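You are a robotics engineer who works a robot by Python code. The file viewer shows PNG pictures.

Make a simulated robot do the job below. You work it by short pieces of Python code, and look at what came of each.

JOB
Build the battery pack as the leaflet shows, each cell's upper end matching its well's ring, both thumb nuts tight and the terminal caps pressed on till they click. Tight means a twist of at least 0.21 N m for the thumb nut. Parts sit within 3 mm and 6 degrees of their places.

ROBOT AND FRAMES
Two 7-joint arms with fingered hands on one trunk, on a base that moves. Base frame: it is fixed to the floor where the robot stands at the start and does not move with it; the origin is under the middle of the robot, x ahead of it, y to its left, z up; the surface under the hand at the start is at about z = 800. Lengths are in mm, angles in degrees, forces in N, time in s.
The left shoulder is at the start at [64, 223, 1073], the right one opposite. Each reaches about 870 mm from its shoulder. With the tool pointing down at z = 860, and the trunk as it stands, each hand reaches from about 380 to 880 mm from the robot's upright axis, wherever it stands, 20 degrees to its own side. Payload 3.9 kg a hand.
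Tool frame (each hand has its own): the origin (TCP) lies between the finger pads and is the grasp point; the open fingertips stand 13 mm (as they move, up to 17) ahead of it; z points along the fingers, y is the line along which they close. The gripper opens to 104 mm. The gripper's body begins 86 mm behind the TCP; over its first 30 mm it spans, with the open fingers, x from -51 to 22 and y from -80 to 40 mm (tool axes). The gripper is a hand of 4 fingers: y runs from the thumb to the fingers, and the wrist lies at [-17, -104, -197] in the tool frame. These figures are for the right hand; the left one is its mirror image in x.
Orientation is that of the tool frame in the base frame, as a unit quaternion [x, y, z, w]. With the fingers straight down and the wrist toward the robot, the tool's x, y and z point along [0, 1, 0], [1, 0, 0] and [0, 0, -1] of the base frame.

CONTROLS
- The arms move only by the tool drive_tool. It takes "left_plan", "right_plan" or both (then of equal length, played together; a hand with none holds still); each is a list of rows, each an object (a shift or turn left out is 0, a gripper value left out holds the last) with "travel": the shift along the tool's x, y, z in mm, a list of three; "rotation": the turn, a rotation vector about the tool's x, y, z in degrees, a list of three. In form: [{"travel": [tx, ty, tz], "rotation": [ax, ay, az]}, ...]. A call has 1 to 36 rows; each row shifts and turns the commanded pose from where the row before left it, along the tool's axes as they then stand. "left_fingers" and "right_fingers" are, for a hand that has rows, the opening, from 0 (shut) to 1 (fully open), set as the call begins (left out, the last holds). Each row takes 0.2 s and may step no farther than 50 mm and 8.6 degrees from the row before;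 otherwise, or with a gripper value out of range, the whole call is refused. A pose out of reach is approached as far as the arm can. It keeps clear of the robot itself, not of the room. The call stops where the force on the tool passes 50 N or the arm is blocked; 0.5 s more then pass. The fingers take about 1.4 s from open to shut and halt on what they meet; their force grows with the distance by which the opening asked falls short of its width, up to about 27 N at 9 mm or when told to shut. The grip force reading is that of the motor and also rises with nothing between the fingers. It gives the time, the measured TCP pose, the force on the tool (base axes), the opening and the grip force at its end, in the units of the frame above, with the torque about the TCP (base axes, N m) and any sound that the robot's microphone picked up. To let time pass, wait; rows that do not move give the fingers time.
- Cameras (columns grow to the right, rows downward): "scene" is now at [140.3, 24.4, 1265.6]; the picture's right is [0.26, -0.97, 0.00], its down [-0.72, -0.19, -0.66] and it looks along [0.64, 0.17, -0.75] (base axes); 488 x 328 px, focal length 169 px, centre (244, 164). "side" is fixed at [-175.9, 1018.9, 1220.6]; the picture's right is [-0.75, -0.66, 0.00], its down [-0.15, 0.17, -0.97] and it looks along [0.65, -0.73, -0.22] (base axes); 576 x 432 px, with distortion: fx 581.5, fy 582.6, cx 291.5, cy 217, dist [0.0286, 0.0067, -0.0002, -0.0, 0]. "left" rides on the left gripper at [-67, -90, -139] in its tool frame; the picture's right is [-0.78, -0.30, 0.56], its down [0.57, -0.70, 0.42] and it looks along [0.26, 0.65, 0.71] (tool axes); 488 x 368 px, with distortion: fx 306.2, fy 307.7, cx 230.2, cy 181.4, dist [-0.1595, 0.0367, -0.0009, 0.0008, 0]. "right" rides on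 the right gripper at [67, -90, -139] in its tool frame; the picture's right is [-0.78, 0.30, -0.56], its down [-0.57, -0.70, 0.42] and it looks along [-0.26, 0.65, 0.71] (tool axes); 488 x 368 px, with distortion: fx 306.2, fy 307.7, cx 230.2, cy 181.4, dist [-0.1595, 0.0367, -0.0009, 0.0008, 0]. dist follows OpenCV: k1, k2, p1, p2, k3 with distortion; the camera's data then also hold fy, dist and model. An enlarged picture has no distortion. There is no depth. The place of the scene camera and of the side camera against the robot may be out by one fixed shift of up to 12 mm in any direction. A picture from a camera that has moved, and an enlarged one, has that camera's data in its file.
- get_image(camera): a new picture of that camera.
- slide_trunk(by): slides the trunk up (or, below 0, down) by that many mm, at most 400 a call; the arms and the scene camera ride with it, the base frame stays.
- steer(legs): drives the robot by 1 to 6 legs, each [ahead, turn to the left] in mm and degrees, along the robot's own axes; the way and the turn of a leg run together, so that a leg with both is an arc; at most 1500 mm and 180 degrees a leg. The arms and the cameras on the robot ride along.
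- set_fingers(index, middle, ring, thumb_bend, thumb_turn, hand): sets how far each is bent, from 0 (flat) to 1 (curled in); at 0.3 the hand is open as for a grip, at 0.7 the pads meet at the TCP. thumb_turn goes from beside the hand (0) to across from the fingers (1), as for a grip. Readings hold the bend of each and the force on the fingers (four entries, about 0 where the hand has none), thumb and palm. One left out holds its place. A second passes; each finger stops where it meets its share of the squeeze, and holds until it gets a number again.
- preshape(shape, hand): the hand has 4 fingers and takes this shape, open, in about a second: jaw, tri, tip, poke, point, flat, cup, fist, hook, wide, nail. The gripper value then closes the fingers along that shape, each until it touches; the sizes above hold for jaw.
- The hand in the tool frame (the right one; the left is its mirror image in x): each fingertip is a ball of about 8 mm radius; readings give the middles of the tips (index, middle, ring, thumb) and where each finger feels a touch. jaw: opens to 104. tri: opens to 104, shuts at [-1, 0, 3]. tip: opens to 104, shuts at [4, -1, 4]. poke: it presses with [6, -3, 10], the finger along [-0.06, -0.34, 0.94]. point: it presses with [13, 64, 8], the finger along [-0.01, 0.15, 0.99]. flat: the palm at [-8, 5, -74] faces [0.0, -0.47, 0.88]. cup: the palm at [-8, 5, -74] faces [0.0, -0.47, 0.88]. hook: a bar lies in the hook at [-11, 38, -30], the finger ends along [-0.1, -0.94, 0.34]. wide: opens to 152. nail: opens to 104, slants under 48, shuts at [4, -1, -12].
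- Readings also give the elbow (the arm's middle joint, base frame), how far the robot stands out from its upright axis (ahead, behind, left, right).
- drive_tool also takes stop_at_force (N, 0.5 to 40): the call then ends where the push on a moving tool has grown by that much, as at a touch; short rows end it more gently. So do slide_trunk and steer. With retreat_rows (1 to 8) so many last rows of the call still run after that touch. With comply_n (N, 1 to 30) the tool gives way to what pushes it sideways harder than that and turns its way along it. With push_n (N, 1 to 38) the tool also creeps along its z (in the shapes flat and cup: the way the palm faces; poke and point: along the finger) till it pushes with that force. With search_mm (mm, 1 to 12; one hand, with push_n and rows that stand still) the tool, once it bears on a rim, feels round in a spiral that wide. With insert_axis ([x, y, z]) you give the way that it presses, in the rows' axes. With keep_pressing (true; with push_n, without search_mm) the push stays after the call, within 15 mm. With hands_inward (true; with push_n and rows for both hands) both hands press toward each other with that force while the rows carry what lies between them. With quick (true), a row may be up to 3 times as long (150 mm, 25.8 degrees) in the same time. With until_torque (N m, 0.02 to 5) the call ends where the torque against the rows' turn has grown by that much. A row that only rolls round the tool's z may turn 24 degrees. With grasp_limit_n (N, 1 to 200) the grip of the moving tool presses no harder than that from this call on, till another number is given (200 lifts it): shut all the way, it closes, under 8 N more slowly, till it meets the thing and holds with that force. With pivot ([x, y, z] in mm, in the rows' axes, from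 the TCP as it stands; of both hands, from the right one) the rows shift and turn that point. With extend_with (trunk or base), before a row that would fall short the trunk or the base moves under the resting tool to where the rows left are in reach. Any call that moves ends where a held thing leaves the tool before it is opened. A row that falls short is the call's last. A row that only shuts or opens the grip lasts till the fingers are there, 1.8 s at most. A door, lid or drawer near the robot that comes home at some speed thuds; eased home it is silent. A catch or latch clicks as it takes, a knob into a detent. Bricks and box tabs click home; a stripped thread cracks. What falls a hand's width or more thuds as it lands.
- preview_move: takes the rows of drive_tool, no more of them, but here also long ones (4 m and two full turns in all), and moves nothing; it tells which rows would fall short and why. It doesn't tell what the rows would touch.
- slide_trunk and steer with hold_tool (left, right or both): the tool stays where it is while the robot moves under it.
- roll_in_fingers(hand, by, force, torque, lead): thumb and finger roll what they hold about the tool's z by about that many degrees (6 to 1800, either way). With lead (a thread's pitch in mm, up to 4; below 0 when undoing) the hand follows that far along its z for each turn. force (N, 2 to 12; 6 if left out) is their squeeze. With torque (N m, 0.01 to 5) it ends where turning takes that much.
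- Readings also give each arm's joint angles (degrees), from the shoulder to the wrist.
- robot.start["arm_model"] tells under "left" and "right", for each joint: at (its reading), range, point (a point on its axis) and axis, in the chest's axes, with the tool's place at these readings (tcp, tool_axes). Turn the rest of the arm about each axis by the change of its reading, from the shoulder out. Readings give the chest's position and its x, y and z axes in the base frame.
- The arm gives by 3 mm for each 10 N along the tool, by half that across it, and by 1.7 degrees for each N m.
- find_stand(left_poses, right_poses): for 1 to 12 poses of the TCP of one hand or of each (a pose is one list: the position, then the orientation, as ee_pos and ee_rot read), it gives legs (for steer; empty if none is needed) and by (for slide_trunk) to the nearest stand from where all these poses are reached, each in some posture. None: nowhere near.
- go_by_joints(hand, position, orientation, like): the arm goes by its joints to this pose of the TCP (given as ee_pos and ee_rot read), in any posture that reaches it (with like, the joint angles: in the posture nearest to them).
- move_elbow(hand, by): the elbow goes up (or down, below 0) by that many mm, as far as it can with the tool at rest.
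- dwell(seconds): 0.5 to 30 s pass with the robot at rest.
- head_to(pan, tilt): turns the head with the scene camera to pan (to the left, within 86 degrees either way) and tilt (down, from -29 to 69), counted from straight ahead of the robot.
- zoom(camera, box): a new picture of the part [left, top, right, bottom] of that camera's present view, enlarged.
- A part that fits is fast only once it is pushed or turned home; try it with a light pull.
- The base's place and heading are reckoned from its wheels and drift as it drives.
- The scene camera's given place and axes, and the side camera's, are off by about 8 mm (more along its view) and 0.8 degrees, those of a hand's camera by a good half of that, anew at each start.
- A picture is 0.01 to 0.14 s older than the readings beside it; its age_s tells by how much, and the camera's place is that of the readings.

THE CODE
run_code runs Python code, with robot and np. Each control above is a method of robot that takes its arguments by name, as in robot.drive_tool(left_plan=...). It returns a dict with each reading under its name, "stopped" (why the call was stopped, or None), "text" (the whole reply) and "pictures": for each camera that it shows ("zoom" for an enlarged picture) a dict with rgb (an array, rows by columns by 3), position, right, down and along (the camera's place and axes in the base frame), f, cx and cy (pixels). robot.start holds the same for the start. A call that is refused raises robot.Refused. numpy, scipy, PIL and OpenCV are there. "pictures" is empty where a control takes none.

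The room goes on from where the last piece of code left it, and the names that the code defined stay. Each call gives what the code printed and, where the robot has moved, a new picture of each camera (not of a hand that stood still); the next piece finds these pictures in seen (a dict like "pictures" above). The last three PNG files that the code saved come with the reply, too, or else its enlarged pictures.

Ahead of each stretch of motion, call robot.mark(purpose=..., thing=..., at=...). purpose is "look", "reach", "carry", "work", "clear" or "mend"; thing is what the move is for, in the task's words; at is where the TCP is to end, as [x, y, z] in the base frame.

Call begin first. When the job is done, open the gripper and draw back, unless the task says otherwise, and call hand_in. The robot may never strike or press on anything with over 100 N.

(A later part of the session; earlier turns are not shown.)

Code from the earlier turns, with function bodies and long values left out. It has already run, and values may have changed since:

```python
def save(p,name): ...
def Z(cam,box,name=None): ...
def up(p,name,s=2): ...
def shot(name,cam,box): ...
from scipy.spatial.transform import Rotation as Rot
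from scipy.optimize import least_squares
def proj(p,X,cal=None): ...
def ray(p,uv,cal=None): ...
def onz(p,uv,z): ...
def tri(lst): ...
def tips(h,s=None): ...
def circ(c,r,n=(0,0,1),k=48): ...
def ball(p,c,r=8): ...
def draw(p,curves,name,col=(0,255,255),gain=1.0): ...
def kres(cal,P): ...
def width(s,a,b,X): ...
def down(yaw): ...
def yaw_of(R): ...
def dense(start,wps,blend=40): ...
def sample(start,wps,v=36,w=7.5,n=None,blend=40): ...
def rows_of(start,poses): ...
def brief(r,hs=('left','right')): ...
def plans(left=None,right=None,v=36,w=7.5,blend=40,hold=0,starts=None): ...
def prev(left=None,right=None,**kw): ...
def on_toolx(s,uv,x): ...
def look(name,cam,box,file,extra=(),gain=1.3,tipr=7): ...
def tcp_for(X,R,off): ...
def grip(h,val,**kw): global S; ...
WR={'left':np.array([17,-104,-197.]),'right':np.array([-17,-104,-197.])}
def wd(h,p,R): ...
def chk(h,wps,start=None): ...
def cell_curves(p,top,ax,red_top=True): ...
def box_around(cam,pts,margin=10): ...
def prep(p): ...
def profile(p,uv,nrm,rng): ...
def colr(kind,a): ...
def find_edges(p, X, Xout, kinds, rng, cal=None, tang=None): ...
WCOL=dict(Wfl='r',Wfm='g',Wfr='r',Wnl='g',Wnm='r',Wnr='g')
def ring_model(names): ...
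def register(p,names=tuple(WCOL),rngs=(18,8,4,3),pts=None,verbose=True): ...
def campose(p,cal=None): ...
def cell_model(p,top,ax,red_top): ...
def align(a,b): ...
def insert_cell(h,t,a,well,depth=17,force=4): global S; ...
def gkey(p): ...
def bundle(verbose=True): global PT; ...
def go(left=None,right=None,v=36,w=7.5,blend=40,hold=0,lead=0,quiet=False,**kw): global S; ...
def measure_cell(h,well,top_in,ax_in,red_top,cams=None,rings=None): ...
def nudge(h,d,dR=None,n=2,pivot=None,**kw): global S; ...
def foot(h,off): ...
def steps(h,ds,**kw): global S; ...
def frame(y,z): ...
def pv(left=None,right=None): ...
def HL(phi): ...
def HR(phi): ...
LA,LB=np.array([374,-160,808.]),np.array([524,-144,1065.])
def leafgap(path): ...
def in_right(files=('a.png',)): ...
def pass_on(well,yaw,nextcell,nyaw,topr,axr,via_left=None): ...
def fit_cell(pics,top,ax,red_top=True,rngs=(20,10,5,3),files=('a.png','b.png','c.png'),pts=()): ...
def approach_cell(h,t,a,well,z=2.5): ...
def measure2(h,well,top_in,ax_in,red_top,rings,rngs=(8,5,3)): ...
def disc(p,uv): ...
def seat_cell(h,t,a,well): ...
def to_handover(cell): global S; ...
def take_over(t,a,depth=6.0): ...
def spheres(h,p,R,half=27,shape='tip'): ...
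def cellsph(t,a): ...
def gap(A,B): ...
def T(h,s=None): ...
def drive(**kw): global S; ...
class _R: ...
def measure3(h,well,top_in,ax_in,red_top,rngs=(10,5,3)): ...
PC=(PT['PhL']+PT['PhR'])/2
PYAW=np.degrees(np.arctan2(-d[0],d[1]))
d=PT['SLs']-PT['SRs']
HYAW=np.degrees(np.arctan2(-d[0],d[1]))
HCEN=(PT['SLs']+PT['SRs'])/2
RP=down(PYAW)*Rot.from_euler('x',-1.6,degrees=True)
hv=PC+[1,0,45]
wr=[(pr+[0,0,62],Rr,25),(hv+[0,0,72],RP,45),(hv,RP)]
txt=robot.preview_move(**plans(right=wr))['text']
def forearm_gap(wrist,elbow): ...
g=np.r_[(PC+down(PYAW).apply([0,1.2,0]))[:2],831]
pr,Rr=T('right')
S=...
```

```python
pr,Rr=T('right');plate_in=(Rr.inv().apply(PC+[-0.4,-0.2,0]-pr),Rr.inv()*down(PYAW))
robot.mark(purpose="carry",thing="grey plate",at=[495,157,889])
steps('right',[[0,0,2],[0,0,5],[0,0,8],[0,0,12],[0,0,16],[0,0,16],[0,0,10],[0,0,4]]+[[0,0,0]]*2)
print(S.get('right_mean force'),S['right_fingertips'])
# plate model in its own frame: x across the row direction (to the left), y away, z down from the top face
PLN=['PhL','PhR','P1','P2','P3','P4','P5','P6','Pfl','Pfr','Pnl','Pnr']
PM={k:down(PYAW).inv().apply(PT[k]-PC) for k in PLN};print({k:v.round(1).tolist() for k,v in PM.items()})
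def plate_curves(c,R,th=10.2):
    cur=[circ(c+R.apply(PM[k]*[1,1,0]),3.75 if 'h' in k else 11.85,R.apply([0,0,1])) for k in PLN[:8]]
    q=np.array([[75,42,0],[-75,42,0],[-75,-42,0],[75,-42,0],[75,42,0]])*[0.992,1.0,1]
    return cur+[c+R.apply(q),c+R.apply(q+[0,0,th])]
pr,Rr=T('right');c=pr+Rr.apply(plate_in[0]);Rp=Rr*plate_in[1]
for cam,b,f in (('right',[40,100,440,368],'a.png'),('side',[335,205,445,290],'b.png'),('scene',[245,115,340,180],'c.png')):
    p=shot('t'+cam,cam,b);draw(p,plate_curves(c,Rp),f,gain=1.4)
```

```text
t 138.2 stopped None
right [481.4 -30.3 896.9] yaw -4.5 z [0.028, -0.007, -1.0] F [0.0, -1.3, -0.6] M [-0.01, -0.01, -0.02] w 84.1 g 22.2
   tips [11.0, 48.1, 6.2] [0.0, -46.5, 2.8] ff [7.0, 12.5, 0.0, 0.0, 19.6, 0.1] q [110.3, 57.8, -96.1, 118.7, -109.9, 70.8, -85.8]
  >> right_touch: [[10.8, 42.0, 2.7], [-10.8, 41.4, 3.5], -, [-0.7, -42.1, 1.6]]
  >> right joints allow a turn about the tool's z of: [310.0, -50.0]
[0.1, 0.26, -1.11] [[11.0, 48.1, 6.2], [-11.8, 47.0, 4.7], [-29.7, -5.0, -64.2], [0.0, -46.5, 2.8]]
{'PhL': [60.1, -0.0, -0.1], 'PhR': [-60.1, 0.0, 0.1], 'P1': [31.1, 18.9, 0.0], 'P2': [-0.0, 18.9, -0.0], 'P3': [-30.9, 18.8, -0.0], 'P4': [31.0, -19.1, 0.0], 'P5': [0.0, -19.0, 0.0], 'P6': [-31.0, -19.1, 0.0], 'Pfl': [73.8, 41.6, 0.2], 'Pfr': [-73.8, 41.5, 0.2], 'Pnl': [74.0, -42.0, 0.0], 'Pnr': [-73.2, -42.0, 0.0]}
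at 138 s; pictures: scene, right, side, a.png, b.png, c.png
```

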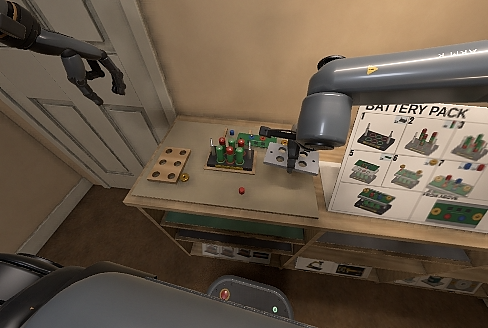

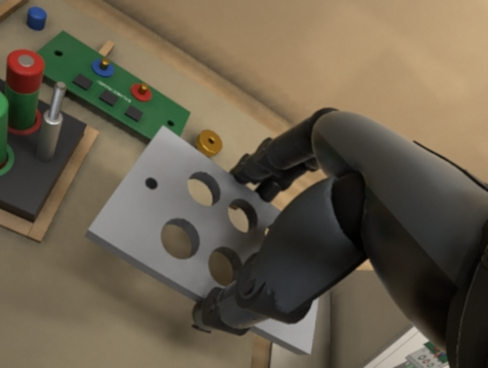

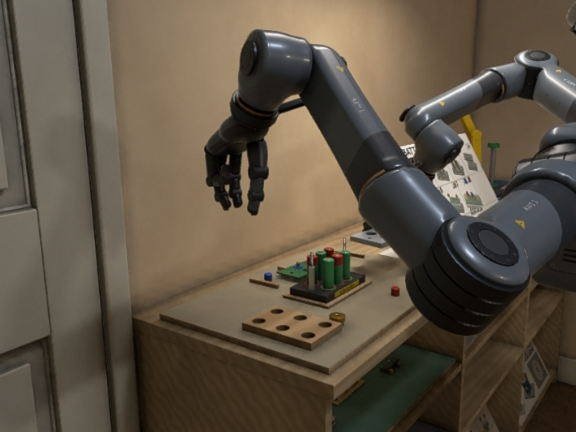

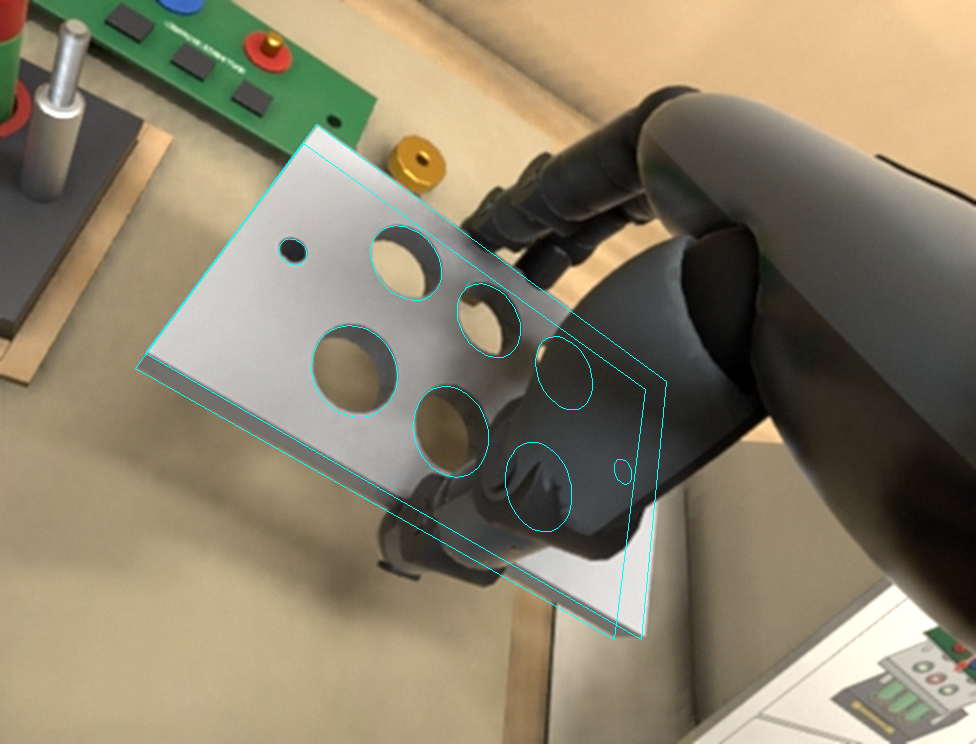

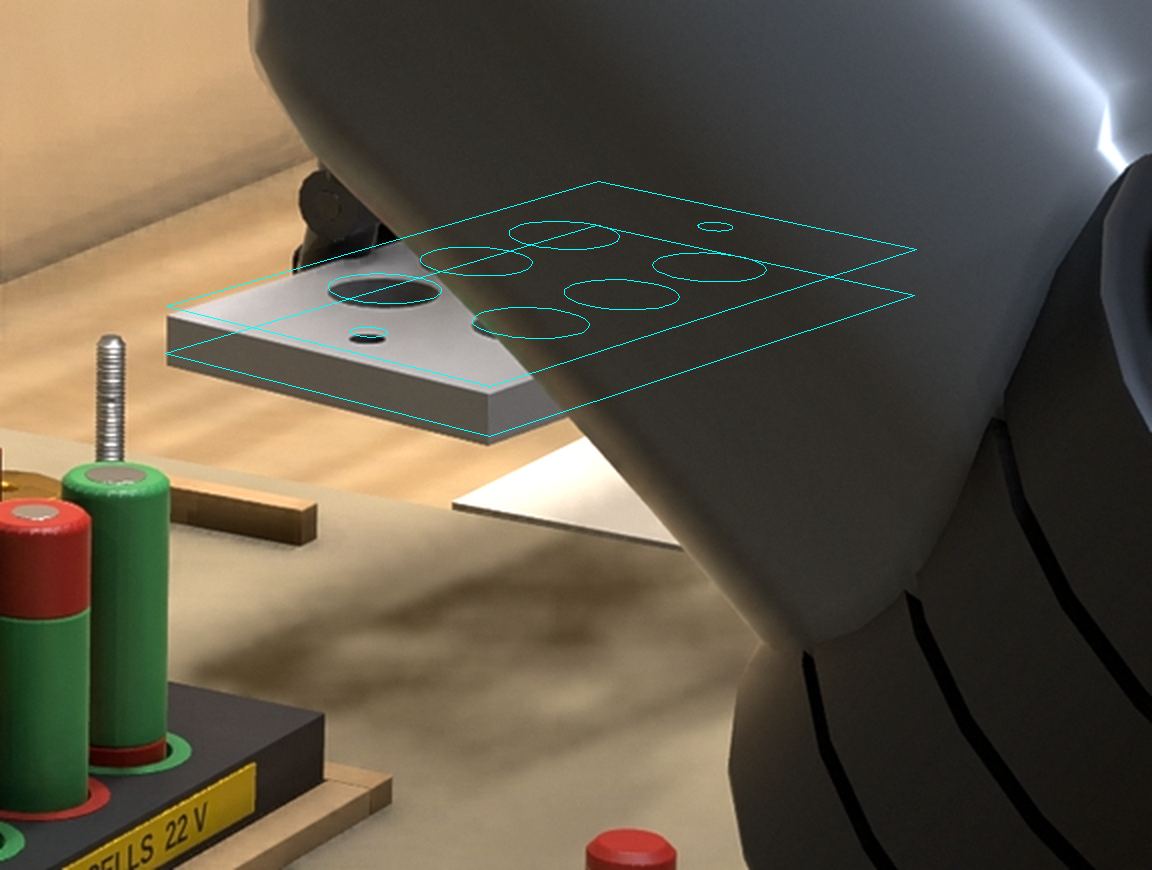

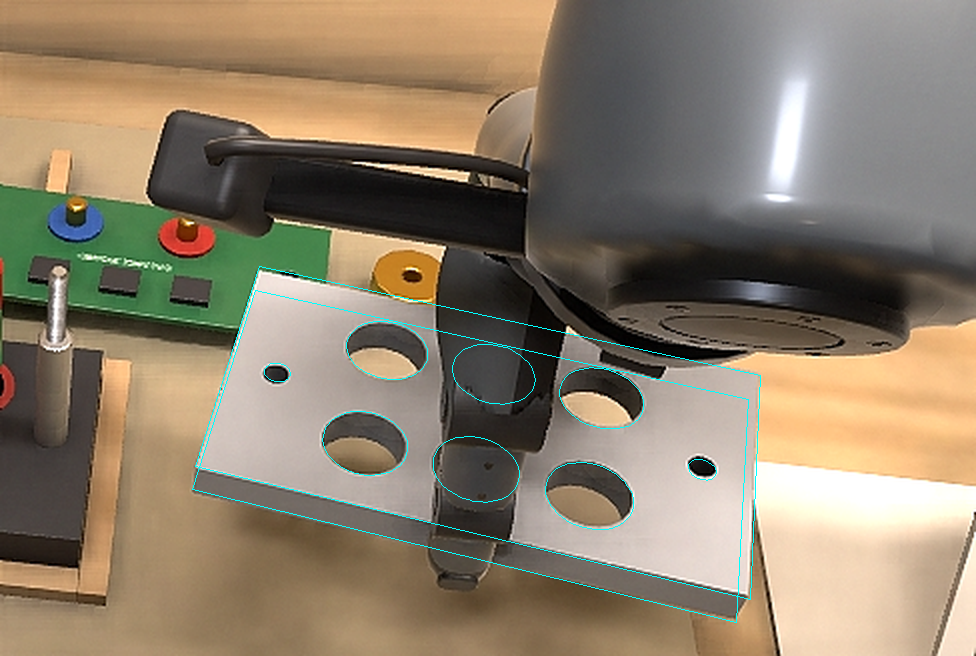

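```python
def tool_for(c,Robj,inhand):
    R=Robj*inhand[1].inv();return tcp_for(c,R,inhand[0]),R
pr,Rr=T('right')
h1,Rh=tool_for(np.r_[HCEN[:2],922.5],down(HYAW),plate_in)
wr=[(pr+[2,8,42],Rr,25),(h1+[0,0,15],Rh,12),(h1,Rh)]
for q,Rq in sample(T('right'),wr,v=28): c=q+Rq.apply(plate_in[0]);print((c+[0,74,-10]).round(),end='')
go(right=wr,v=28)
pr,Rr=T('right');c=pr+Rr.apply(plate_in[0]);Rp=Rr*plate_in[1];pics=[]
for cam,b,f in (('right',[60,100,380,368],'a.png'),('side',[280,210,382,300],'b.png'),('scene',[192,120,273,182],'c.png')):
    p=shot('p_'+cam,cam,b);pics.append(p)
    if cam!='right': register(p)
    draw(p,plate_curves(c,Rp)+[PT['SLt'],PT['SRt']],f,gain=1.4)
    print({k:proj(p,c+Rp.apply(PM[k]*[1,1,0])).round().astype(int).tolist() for k in PLN})
```

```text
[481.  44. 892.][482.  48. 910.][484.  65. 926.][486.  91. 927.][487. 116. 927.][489. 141. 927.][490. 166. 927.][492. 192. 927.][494. 217. 927.][495. 231. 919.][495. 231. 912.]t 140.9 stopped None
right [492.6 158.6 923. ] yaw 5.8 z [0.021, -0.0, -1.0] F [0.2, -0.1, -1.1] M [0.02, -0.01, 0.04] w 83.1 g 21.9
   tips [11.0, 48.1, 6.2] [0.5, -46.9, 3.0] ff [6.7, 12.7, 0.0, 0.0, 19.3, 0.0] q [113.6, 26.4, -89.2, 88.9, -103.2, 71.3, -94.4]
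  >> right_touch: [[11.6, 43.2, 1.7], [-11.0, 42.2, 3.7], -, [1.1, -41.7, 1.9]]
  >> right joints allow a turn about the tool's z of: [70.0, -50.0]
   err right [-2.18  0.8  -1.11] [-0.02 -0.07 -0.01]
{'PhL': [310, 232], 'PhR': [705, 491], 'P1': [447, 243], 'P2': [545, 311], 'P3': [635, 373], 'P4': [385, 373], 'P5': [500, 444], 'P6': [605, 509], 'Pfl': [341, 82], 'Pfr': [756, 384], 'Pnl': [133, 356], 'Pnr': [722, 690]}
 reg side [-0.03 -0.01 -0.04 -0.    0.    0.  ] n 96 inl 83 med 0.39 bias out/in -0.35 -0.31
{'PhL': [393, 333], 'PhR': [714, 200], 'P1': [395, 284], 'P2': [481, 250], 'P3': [563, 217], 'P4': [559, 313], 'P5': [643, 278], 'P6': [723, 244], 'Pfl': [175, 316], 'Pfr': [579, 160], 'Pnl': [540, 385], 'Pnr': [924, 216]}
 reg scene [ 0.03  0.15  0.06 -0.01  0.01  0.01] n 141 inl 125 med 0.29 bias out/in -0.12 0.15
{'PhL': [246, 156], 'PhR': [671, 196], 'P1': [361, 122], 'P2': [469, 132], 'P3': [576, 142], 'P4': [332, 211], 'P5': [444, 222], 'P6': [557, 233], 'Pfl': [236, 59], 'Pfr': [733, 104], 'Pnl': [154, 254], 'Pnr': [704, 308]}
at 141 s; pictures: scene, right, side, a.png, b.png, c.png
```

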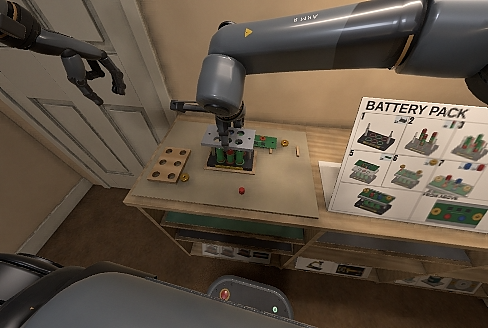

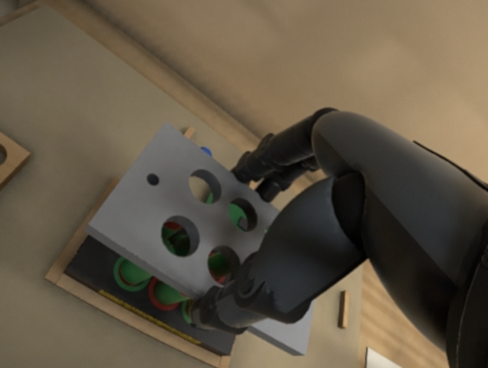

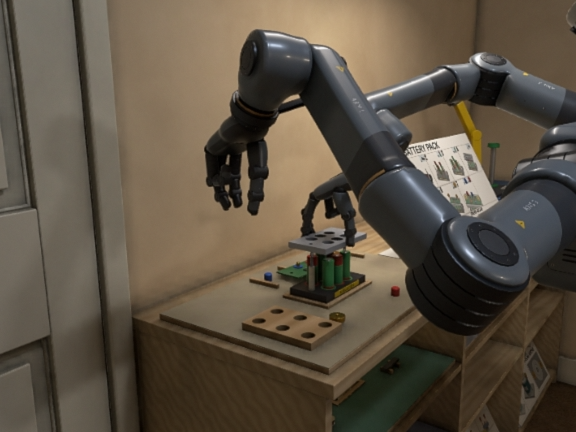

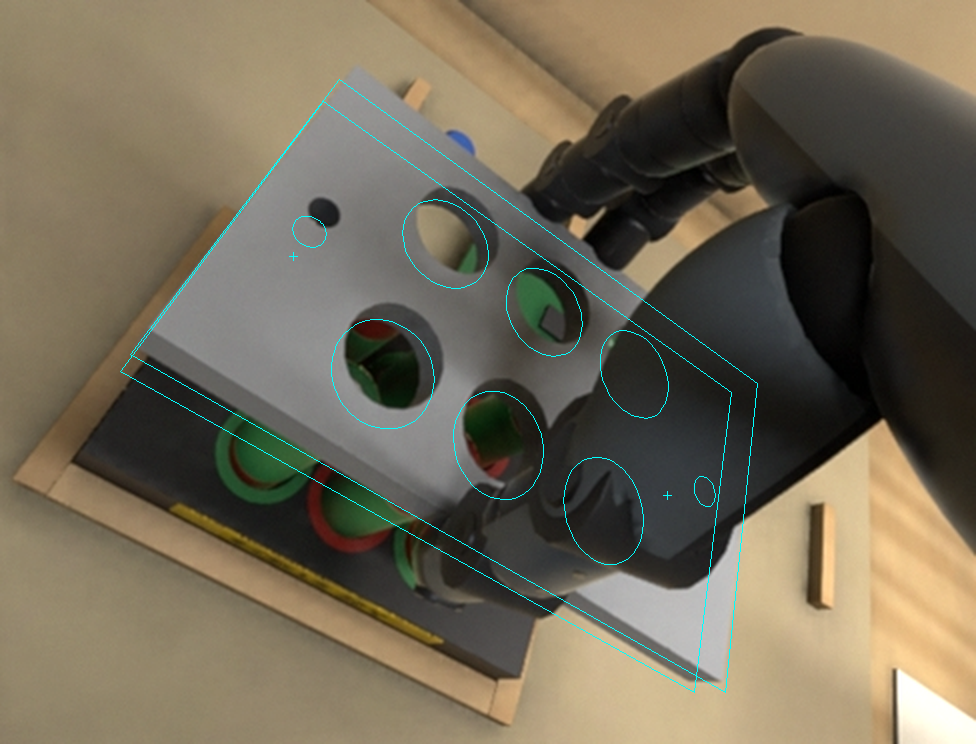

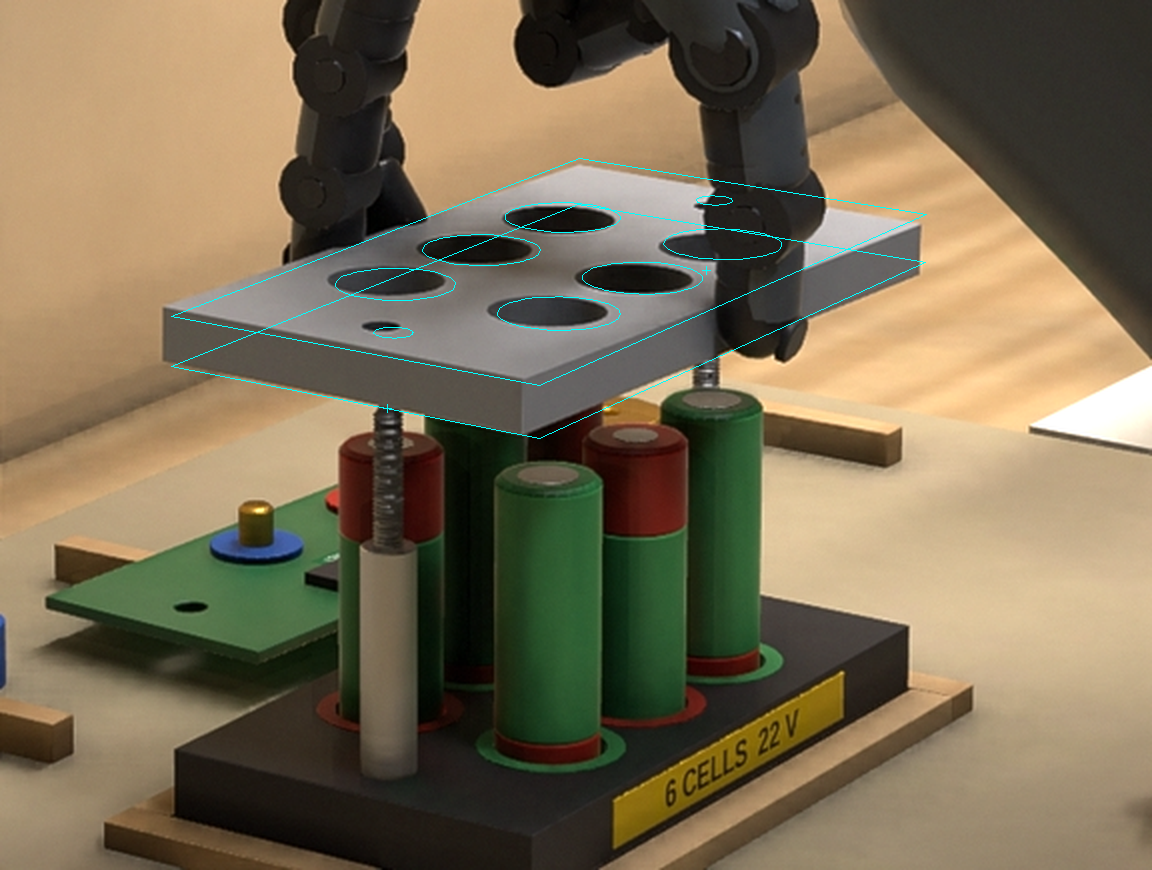

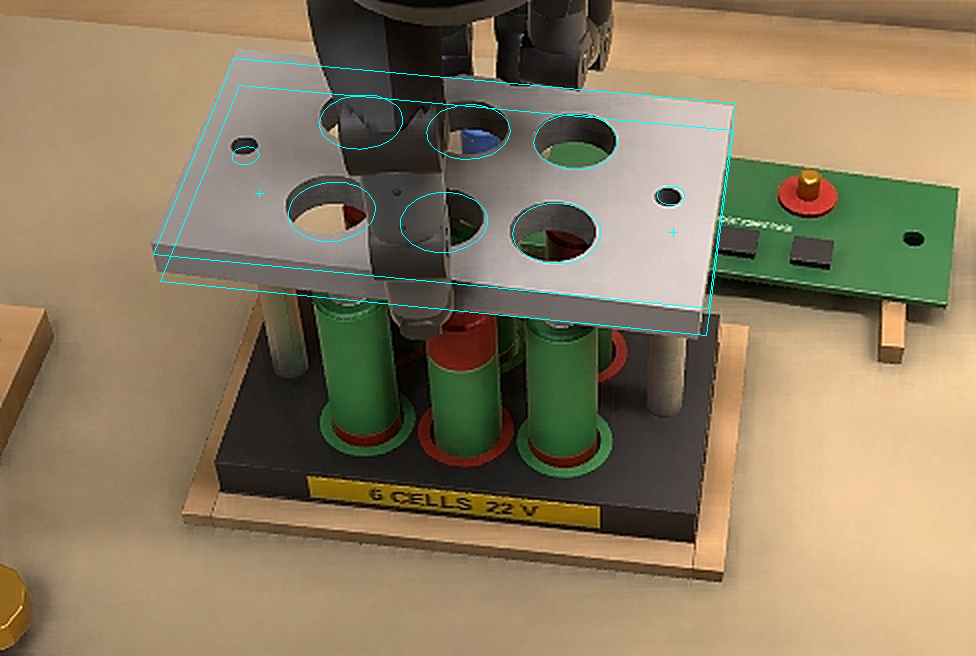

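```python
def grad_edges(p,X,Tn,rng):
    uv=proj(p,X);t=proj(p,X+Tn*.1)-uv;t/=np.linalg.norm(t,axis=1,keepdims=True)+1e-12;n=np.stack([-t[:,1],t[:,0]],1)
    s,a=profile(p,uv,n,rng);lin=np.exp(a);g=np.linalg.norm(lin[:,2:]-lin[:,:-2],axis=2);ss=s[1:-1];H,W=p['rgb'].shape[:2]
    f=uv.copy();w=np.zeros(len(uv))
    for i in range(len(uv)):
        if not(6<uv[i,0]<2*W-6 and 6<uv[i,1]<2*H-6): continue
        gi=g[i]*(abs(ss)<=rng);j=gi.argmax()
        if gi[j]<5 or abs(ss[j])>=rng-0.01: continue
        lo=max(0,j-4);hi=j+5;gg=g[i,lo:hi]**2;f[i]=uv[i]+n[i]*(gg*ss[lo:hi]).sum()/gg.sum();w[i]=min(1,gi[j]/12)
    return f,n,w
def circ_model(c,r,k=24):
    a=np.linspace(0,2*np.pi,k,endpoint=False);d=np.stack([np.cos(a),np.sin(a),0*a],1);return np.array(c)+r*d,np.stack([-d[:,1],d[:,0],0*a],1)
def line_model(A,B,k=24):
    A=np.array(A,float);B=np.array(B,float);return A+(B-A)*np.linspace(.04,.96,k)[:,None],np.tile((B-A)/np.linalg.norm(B-A),(k,1))
def join(ms): return np.concatenate([m[0] for m in ms]),np.concatenate([m[1] for m in ms])
def fit_rigid(pics,M,named,c,R,man=None,rngs=(4,3,2.5),mw=0.7):
    c=np.array(c,float)
    def un(x): return c+x[:3],Rot.from_rotvec(x[3:]/60)*R
    def mres(x):
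        cc,RR=un(x);r=[x/10]
        for p,o in zip(pics,man or []):
            for k,uv in o.items(): r.append((proj(p,cc+RR.apply(named[k]))-uv)*mw)
        return np.concatenate(r)
    x=np.zeros(6)
    if man: x=least_squares(mres,x).x;print(' manual rms',np.sqrt((mres(x)[6:]**2).mean())/mw)
    for rng in rngs:
        cc,RR=un(x);E=[grad_edges(p,cc+RR.apply(M[0]),RR.apply(M[1]),rng) for p in pics];s=max(1,rng/4)
        def er(x):
            cc,RR=un(x);return [w*((proj(p,cc+RR.apply(M[0]))-f)*n).sum(1) for p,(f,n,w) in zip(pics,E)]
        def res(x): e=np.concatenate(er(x));return np.r_[np.sign(e)*s*np.sqrt(np.log1p((e/s)**2)),mres(x)]
        x=least_squares(res,x).x
    if rngs: print(' edges',[(p['cam'],int((w>0).sum()),float(np.median(abs(e[w>0])).round(2))) for p,e,(f,n,w) in zip(pics,er(x),E)])
    return un(x)
PN={k:np.array(v,float) for k,v in dict(PhL=[60,0,0],PhR=[-60,0,0],P1=[31,19,0],P2=[0,19,0],P3=[-31,19,0],P4=[31,-19,0],P5=[0,-19,0],P6=[-31,-19,0],Pfl=[74,42,0],Pfr=[-74,42,0],Pnl=[74,-42,0],Pnr=[-74,-42,0]).items()}
PM=PN
PMOD=join([circ_model(PN[k],3.7 if 'h' in k else 11.85) for k in PLN[:8]]+[line_model(PN[a_],PN[b_]) for a_,b_ in (('Pfl','Pfr'),('Pfr','Pnr'),('Pnr','Pnl'),('Pnl','Pfl'))])
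def plate_curves(c,R,th=10.2):
    q=np.array([PN[k] for k in ('Pfl','Pfr','Pnr','Pnl','Pfl')])
    return [circ(c+R.apply(PN[k]),3.7 if 'h' in k else 11.85,R.apply([0,0,1])) for k in PLN[:8]]+[c+R.apply(q),c+R.apply(q+[0,0,th])]
def report_flat(c,R,th):
    print(' centre',c,'tilt/yaw',np.degrees((R*down(HYAW).inv()).as_rotvec()),'holes-studs',[(c+R.apply([x,0,th])-PT[s]).round(2).tolist() for x,s in ((60,'SLt'),(-60,'SRt'))])
man=[dict(PhL=(382,326),P1=(386,281),P2=(475,249),P3=(559,219),P4=(547,311),P5=(635,279),Pfl=(163,308),Pnl=(522,382),Pnr=(920,225),Pfr=(577,164)),
dict(PhL=(244,146),PhR=(667,195),P3=(574,140),P6=(552,231),Pfl=(238,48),Pfr=(732,104),Pnl=(151,243),Pnr=(699,307),P4=(329,204))]
c,Rp=fit_rigid(pics[1:],PMOD,PN,c,Rp,man);report_flat(c,Rp,10.2)
for p,f in zip(pics[1:],('a.png','b.png')): draw(p,plate_curves(c,Rp)+[PT['SLt'],PT['SRt'],PT['SLs'],PT['SRs']],f,gain=1.4)
print(PT['SLt'],PT['SLs'],PT['SRt'],PT['SRs'],np.mean([PT[k] for k in WCOL],0))
```

```text
manual rms 1.3178211221746767
 edges [('side', 233, 0.49), ('scene', 204, 0.41)]
 centre [493.74 158.5  921.34] tilt/yaw [ 1.   -0.12 -1.02] holes-studs [[0.28, 2.1, 6.54], [-2.02, 1.88, 4.44]]
[488.49 216.36 905.64] [488.46 216.4  877.59] [500.78  97.02 905.68] [500.58  97.07 877.64] [494.41 156.59 832.24]
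at 141 s; pictures: a.png, b.png
```

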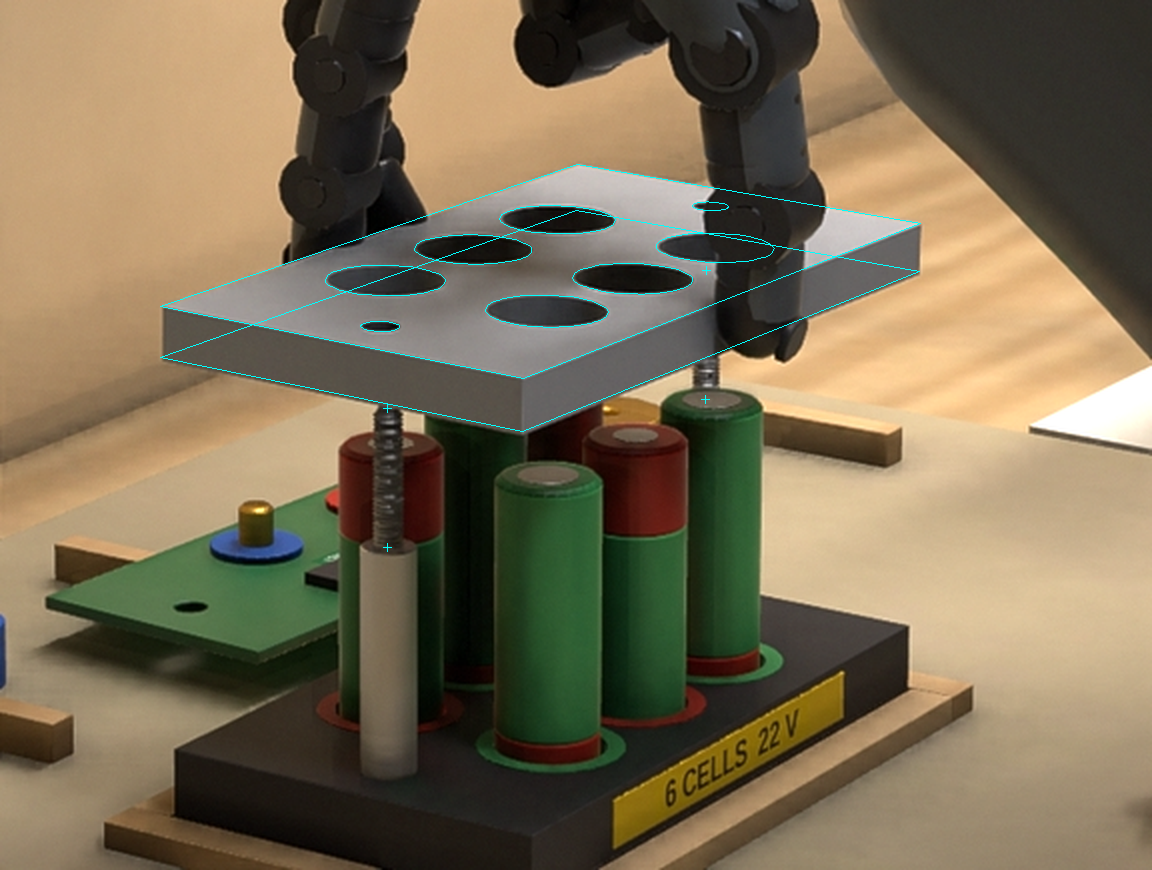

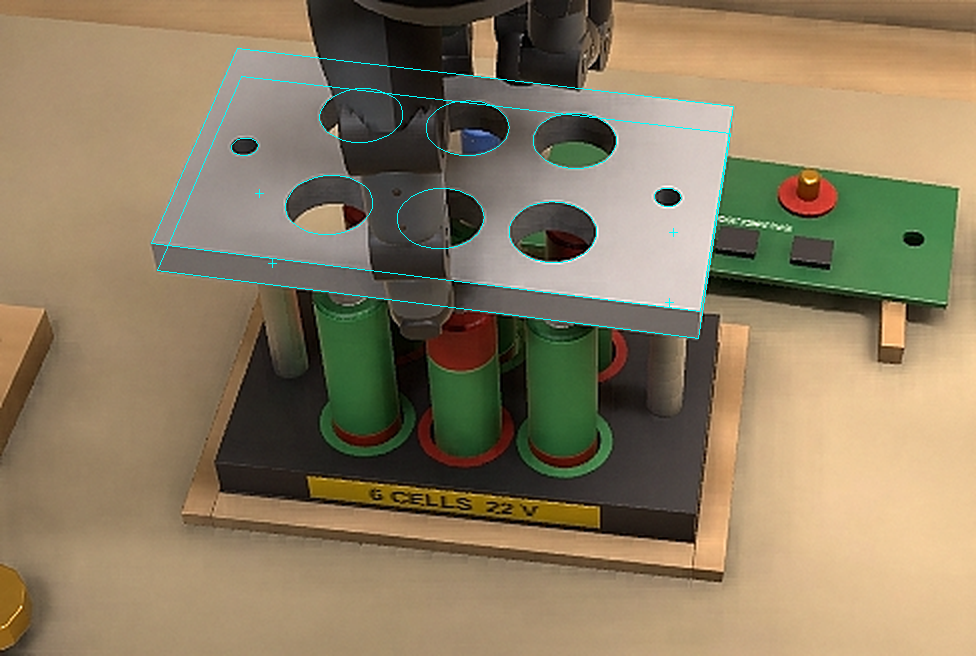

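```python
HC2=np.array([494.55,156.68]);STZ=905.66;HY=5.85
def set_flat(h,c,R,th,zbot,Rt=None,n=3):
    Rt=down(HY) if Rt is None else Rt
    p0,R0=T(h);b=c+R.apply([0,0,th]);dR=Rt*R.inv();d=np.r_[HC2,zbot]-b
    nudge(h,d,dR,n=n,pivot=R0.inv().apply(b-p0));brief(S,[h])
    return np.r_[HC2,zbot+th],Rt
def meas_plate(c,R,rngs=(7,4,3,2.5)):
    pics=[]
    for cam,b in (('side',[280,210,382,300]),('scene',[192,120,273,182])):
        p=shot('p_'+cam,cam,b);register(p,verbose=False);pics.append(p)
    c,R=fit_rigid(pics,PMOD,PN,c,R,rngs=rngs);report_flat(c,R,10.2)
    for p,f in zip(pics,('a.png','b.png')): draw(p,plate_curves(c,R)+[PT['SLt'],PT['SRt']],f,gain=1.4)
    return c,R
c,Rp=set_flat('right',c,Rp,10.2,STZ+2.0)
c,Rp=meas_plate(c,Rp,(10,6,4,2.5))
```

```text
t 141.8 stopped None
right [495.1 155.  920. ] yaw 6.9 z [0.016, -0.015, -1.0] F [0.2, 0.3, -0.4] M [0.06, 0.01, -0.01] w 84.2 g 21.8
   tips [11.0, 48.1, 6.2] [0.2, -47.1, 2.5] ff [7.0, 13.0, 0.1, 0.1, 19.5, 0.0] q [113.2, 26.5, -89.4, 88.8, -103.2, 70.9, -96.0]
  >> right_touch: [[11.3, 43.1, 3.0], [-12.5, 43.1, 3.3], -, [0.2, -40.5, 2.6]]
  >> right joints allow a turn about the tool's z of: [70.0, -50.0]
 edges [('side', 240, 0.46), ('scene', 215, 0.46)]
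 centre [495.2  155.7  917.63] tilt/yaw [-1.31  0.4   0.84] holes-studs [[-0.29, -1.31, 0.47], [1.29, -1.13, 3.08]]
at 142 s; pictures: scene, right, side, a.png, b.png
```

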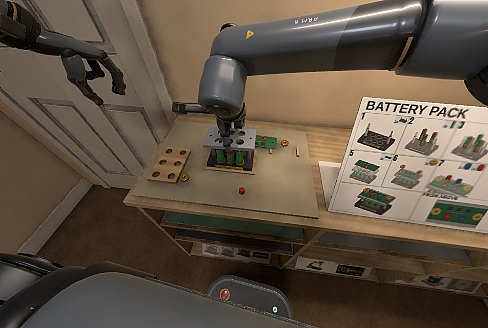

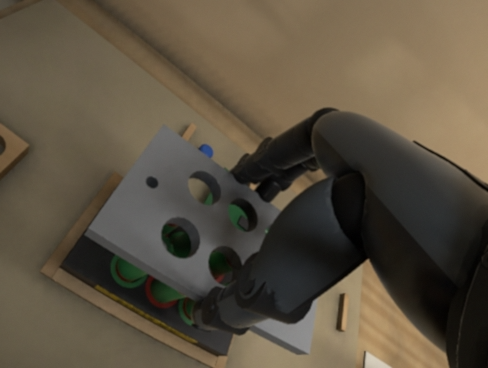

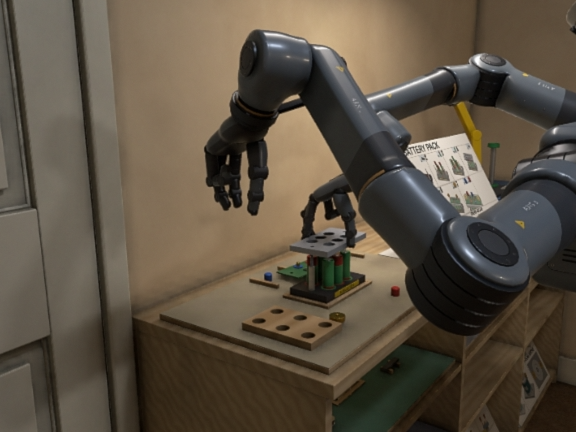

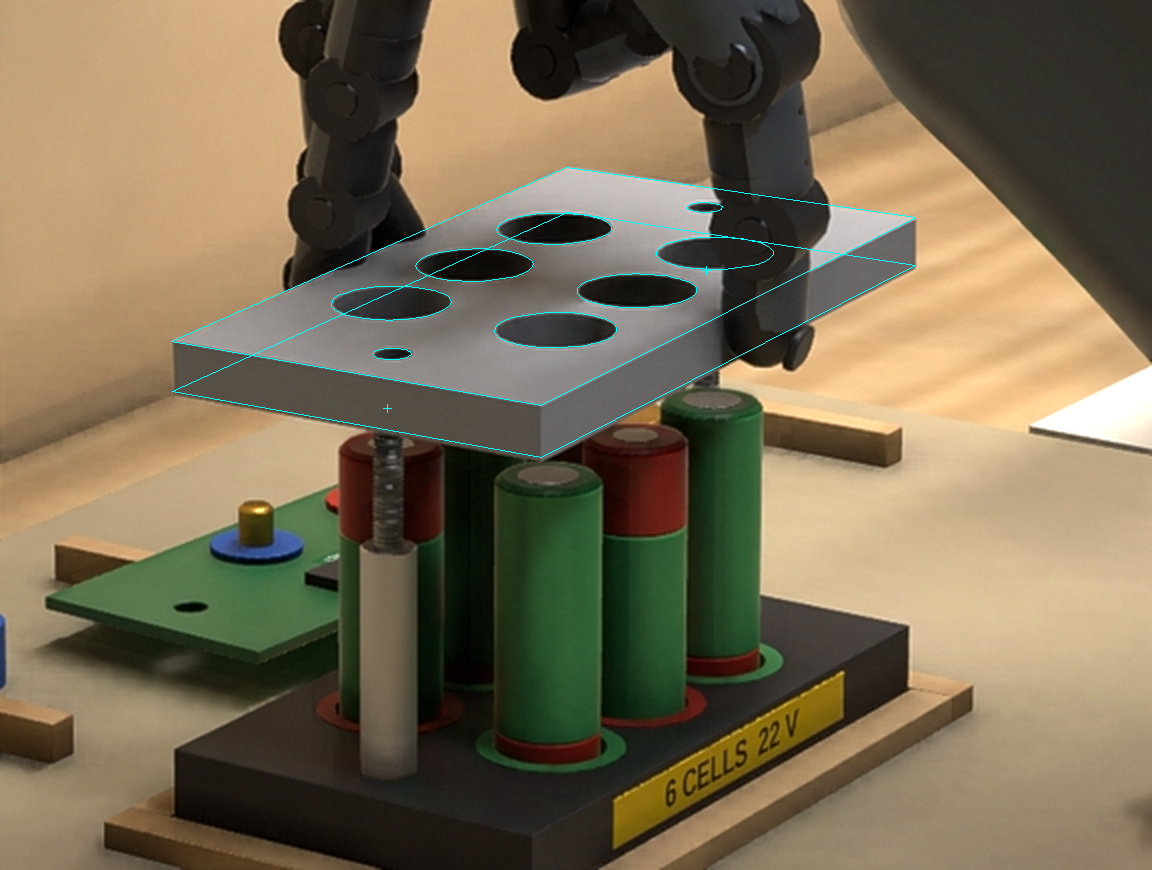

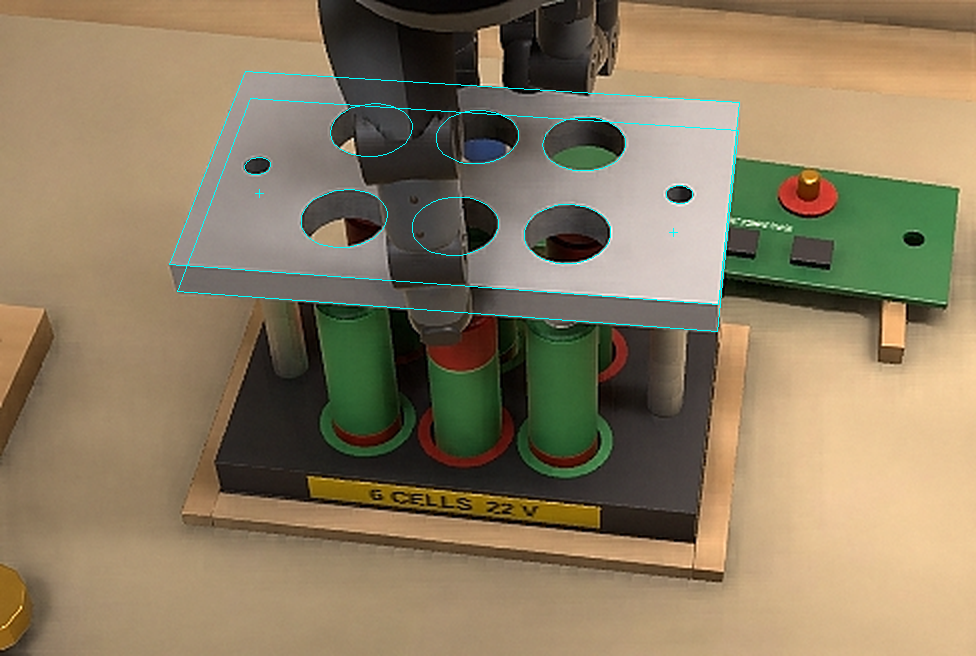

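```python
S=robot.dwell(seconds=0.6);brief(S,['right']);print(S['right_fingertips'])
c,Rp=meas_plate(c,Rp,(10,6,4,2.5))
```

```text
t 142.4 stopped None
right [495.  155.  920.3] yaw 6.9 z [0.019, -0.014, -1.0] F [-0.3, 0.2, -0.9] M [0.06, 0.0, -0.01] w 84.2 g 21.9
   tips [11.0, 48.1, 6.2] [0.2, -47.1, 2.5] ff [6.7, 12.8, 0.1, 0.0, 19.4, 0.0] q [113.3, 26.5, -89.4, 88.9, -103.2, 70.9, -96.0]
  >> right_touch: [[11.1, 42.5, 2.9], [-10.7, 43.7, 3.7], -, [-0.1, -41.0, 1.1]]
[[11.0, 48.1, 6.2], [-11.8, 47.0, 4.7], [-30.0, -3.8, -64.3], [0.2, -47.1, 2.5]]
 edges [('side', 245, 0.43), ('scene', 215, 0.45)]
 centre [495.07 155.63 917.89] tilt/yaw [-1.47  0.31  0.87] holes-studs [[-0.44, -1.41, 0.56], [1.21, -1.22, 3.5]]
at 142 s; pictures: scene, side, a.png, b.png
```

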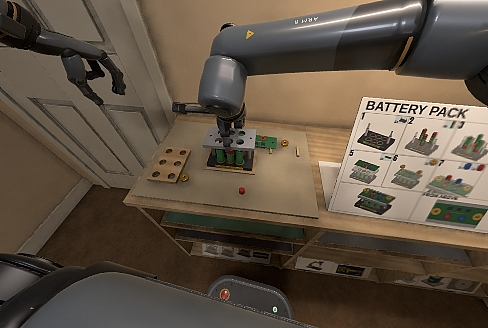

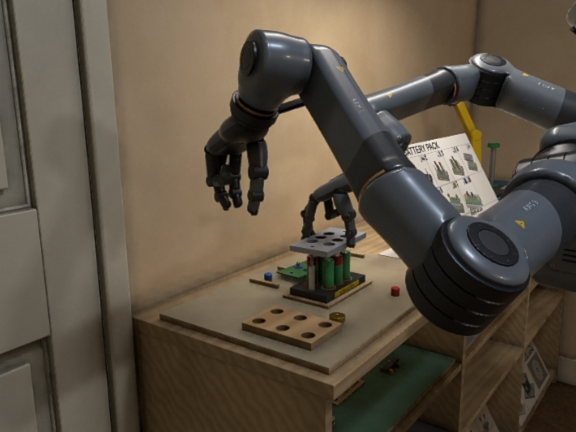

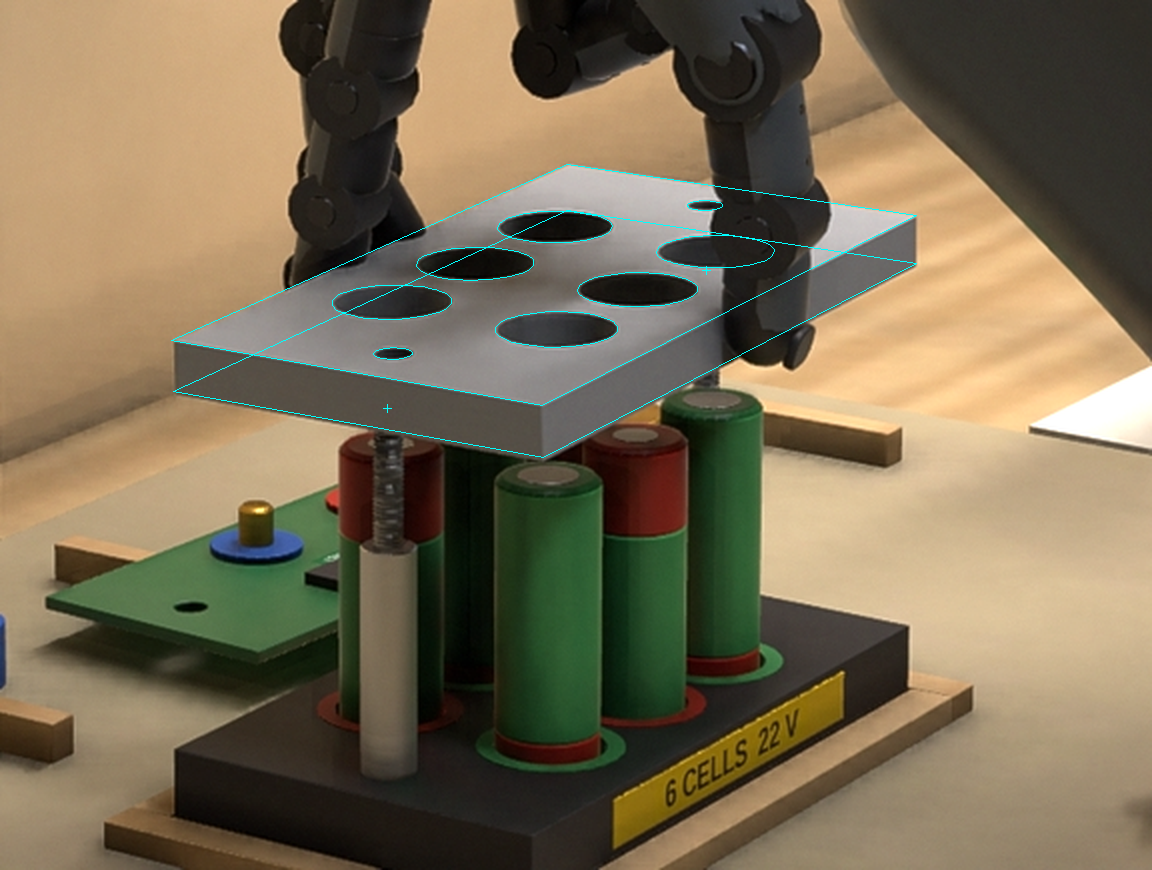

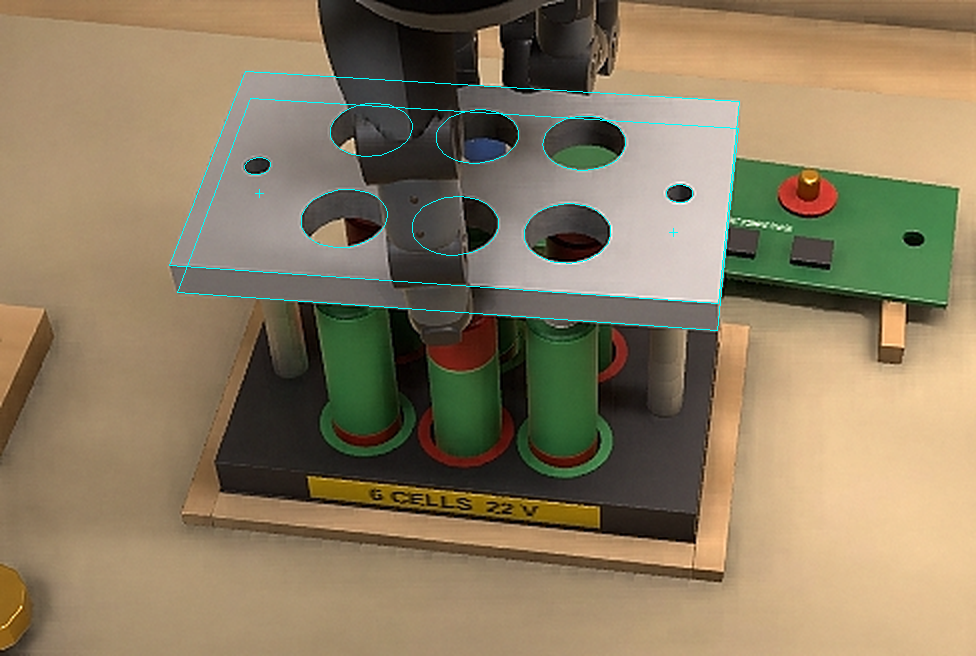

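```python
def set_flat(h,c,R,th,zbot,Rt=None,n=3,gain=1.0,hold=2):
    global S
    Rt=down(HY) if Rt is None else Rt
    p0,R0=T(h);b=c+R.apply([0,0,th]);rv=(Rt*R.inv()).as_rotvec()*gain;d=(np.r_[HC2,zbot]-b)*[gain,gain,1];pv=R0.inv().apply(b-p0)
    poses=[]
    for f in (np.arange(1,n+1)/n): Rf=Rot.from_rotvec(rv*f)*R0;poses.append((b+d*f-Rf.apply(pv),Rf))
    S=robot.drive_tool(**{h+'_plan':rows_of((p0,R0),poses)+[{'travel':[0,0,0]}]*hold});brief(S,[h])
    return np.r_[HC2,zbot+th],Rt
c,Rp=set_flat('right',c,Rp,10.2,STZ+1.5,gain=0.9)
c,Rp=meas_plate(c,Rp,(10,6,4,2.5))
```

```text
t 143.4 stopped None
right [496.1 157.3 919.6] yaw 6.5 z [0.022, 0.004, -1.0] F [0.0, -0.4, -1.1] M [-0.03, -0.05, -0.01] w 84.2 g 22.3
   tips [11.0, 48.1, 6.2] [0.2, -47.1, 2.5] ff [6.6, 12.9, 0.0, 0.0, 19.4, 0.0] q [113.0, 26.8, -89.4, 89.3, -103.7, 70.4, -94.6]
  >> right_touch: [[11.3, 43.4, 3.4], [-10.9, 43.8, 3.6], -, [0.2, -41.0, 1.4]]
  >> right joints allow a turn about the tool's z of: [70.0, -50.0]
 edges [('side', 245, 0.49), ('scene', 207, 0.53)]
 centre [495.82 156.54 916.86] tilt/yaw [-1.46  0.04  0.34] holes-studs [[0.91, -0.44, -0.49], [1.44, -0.37, 2.51]]
at 143 s; pictures: scene, side, a.png, b.png
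```

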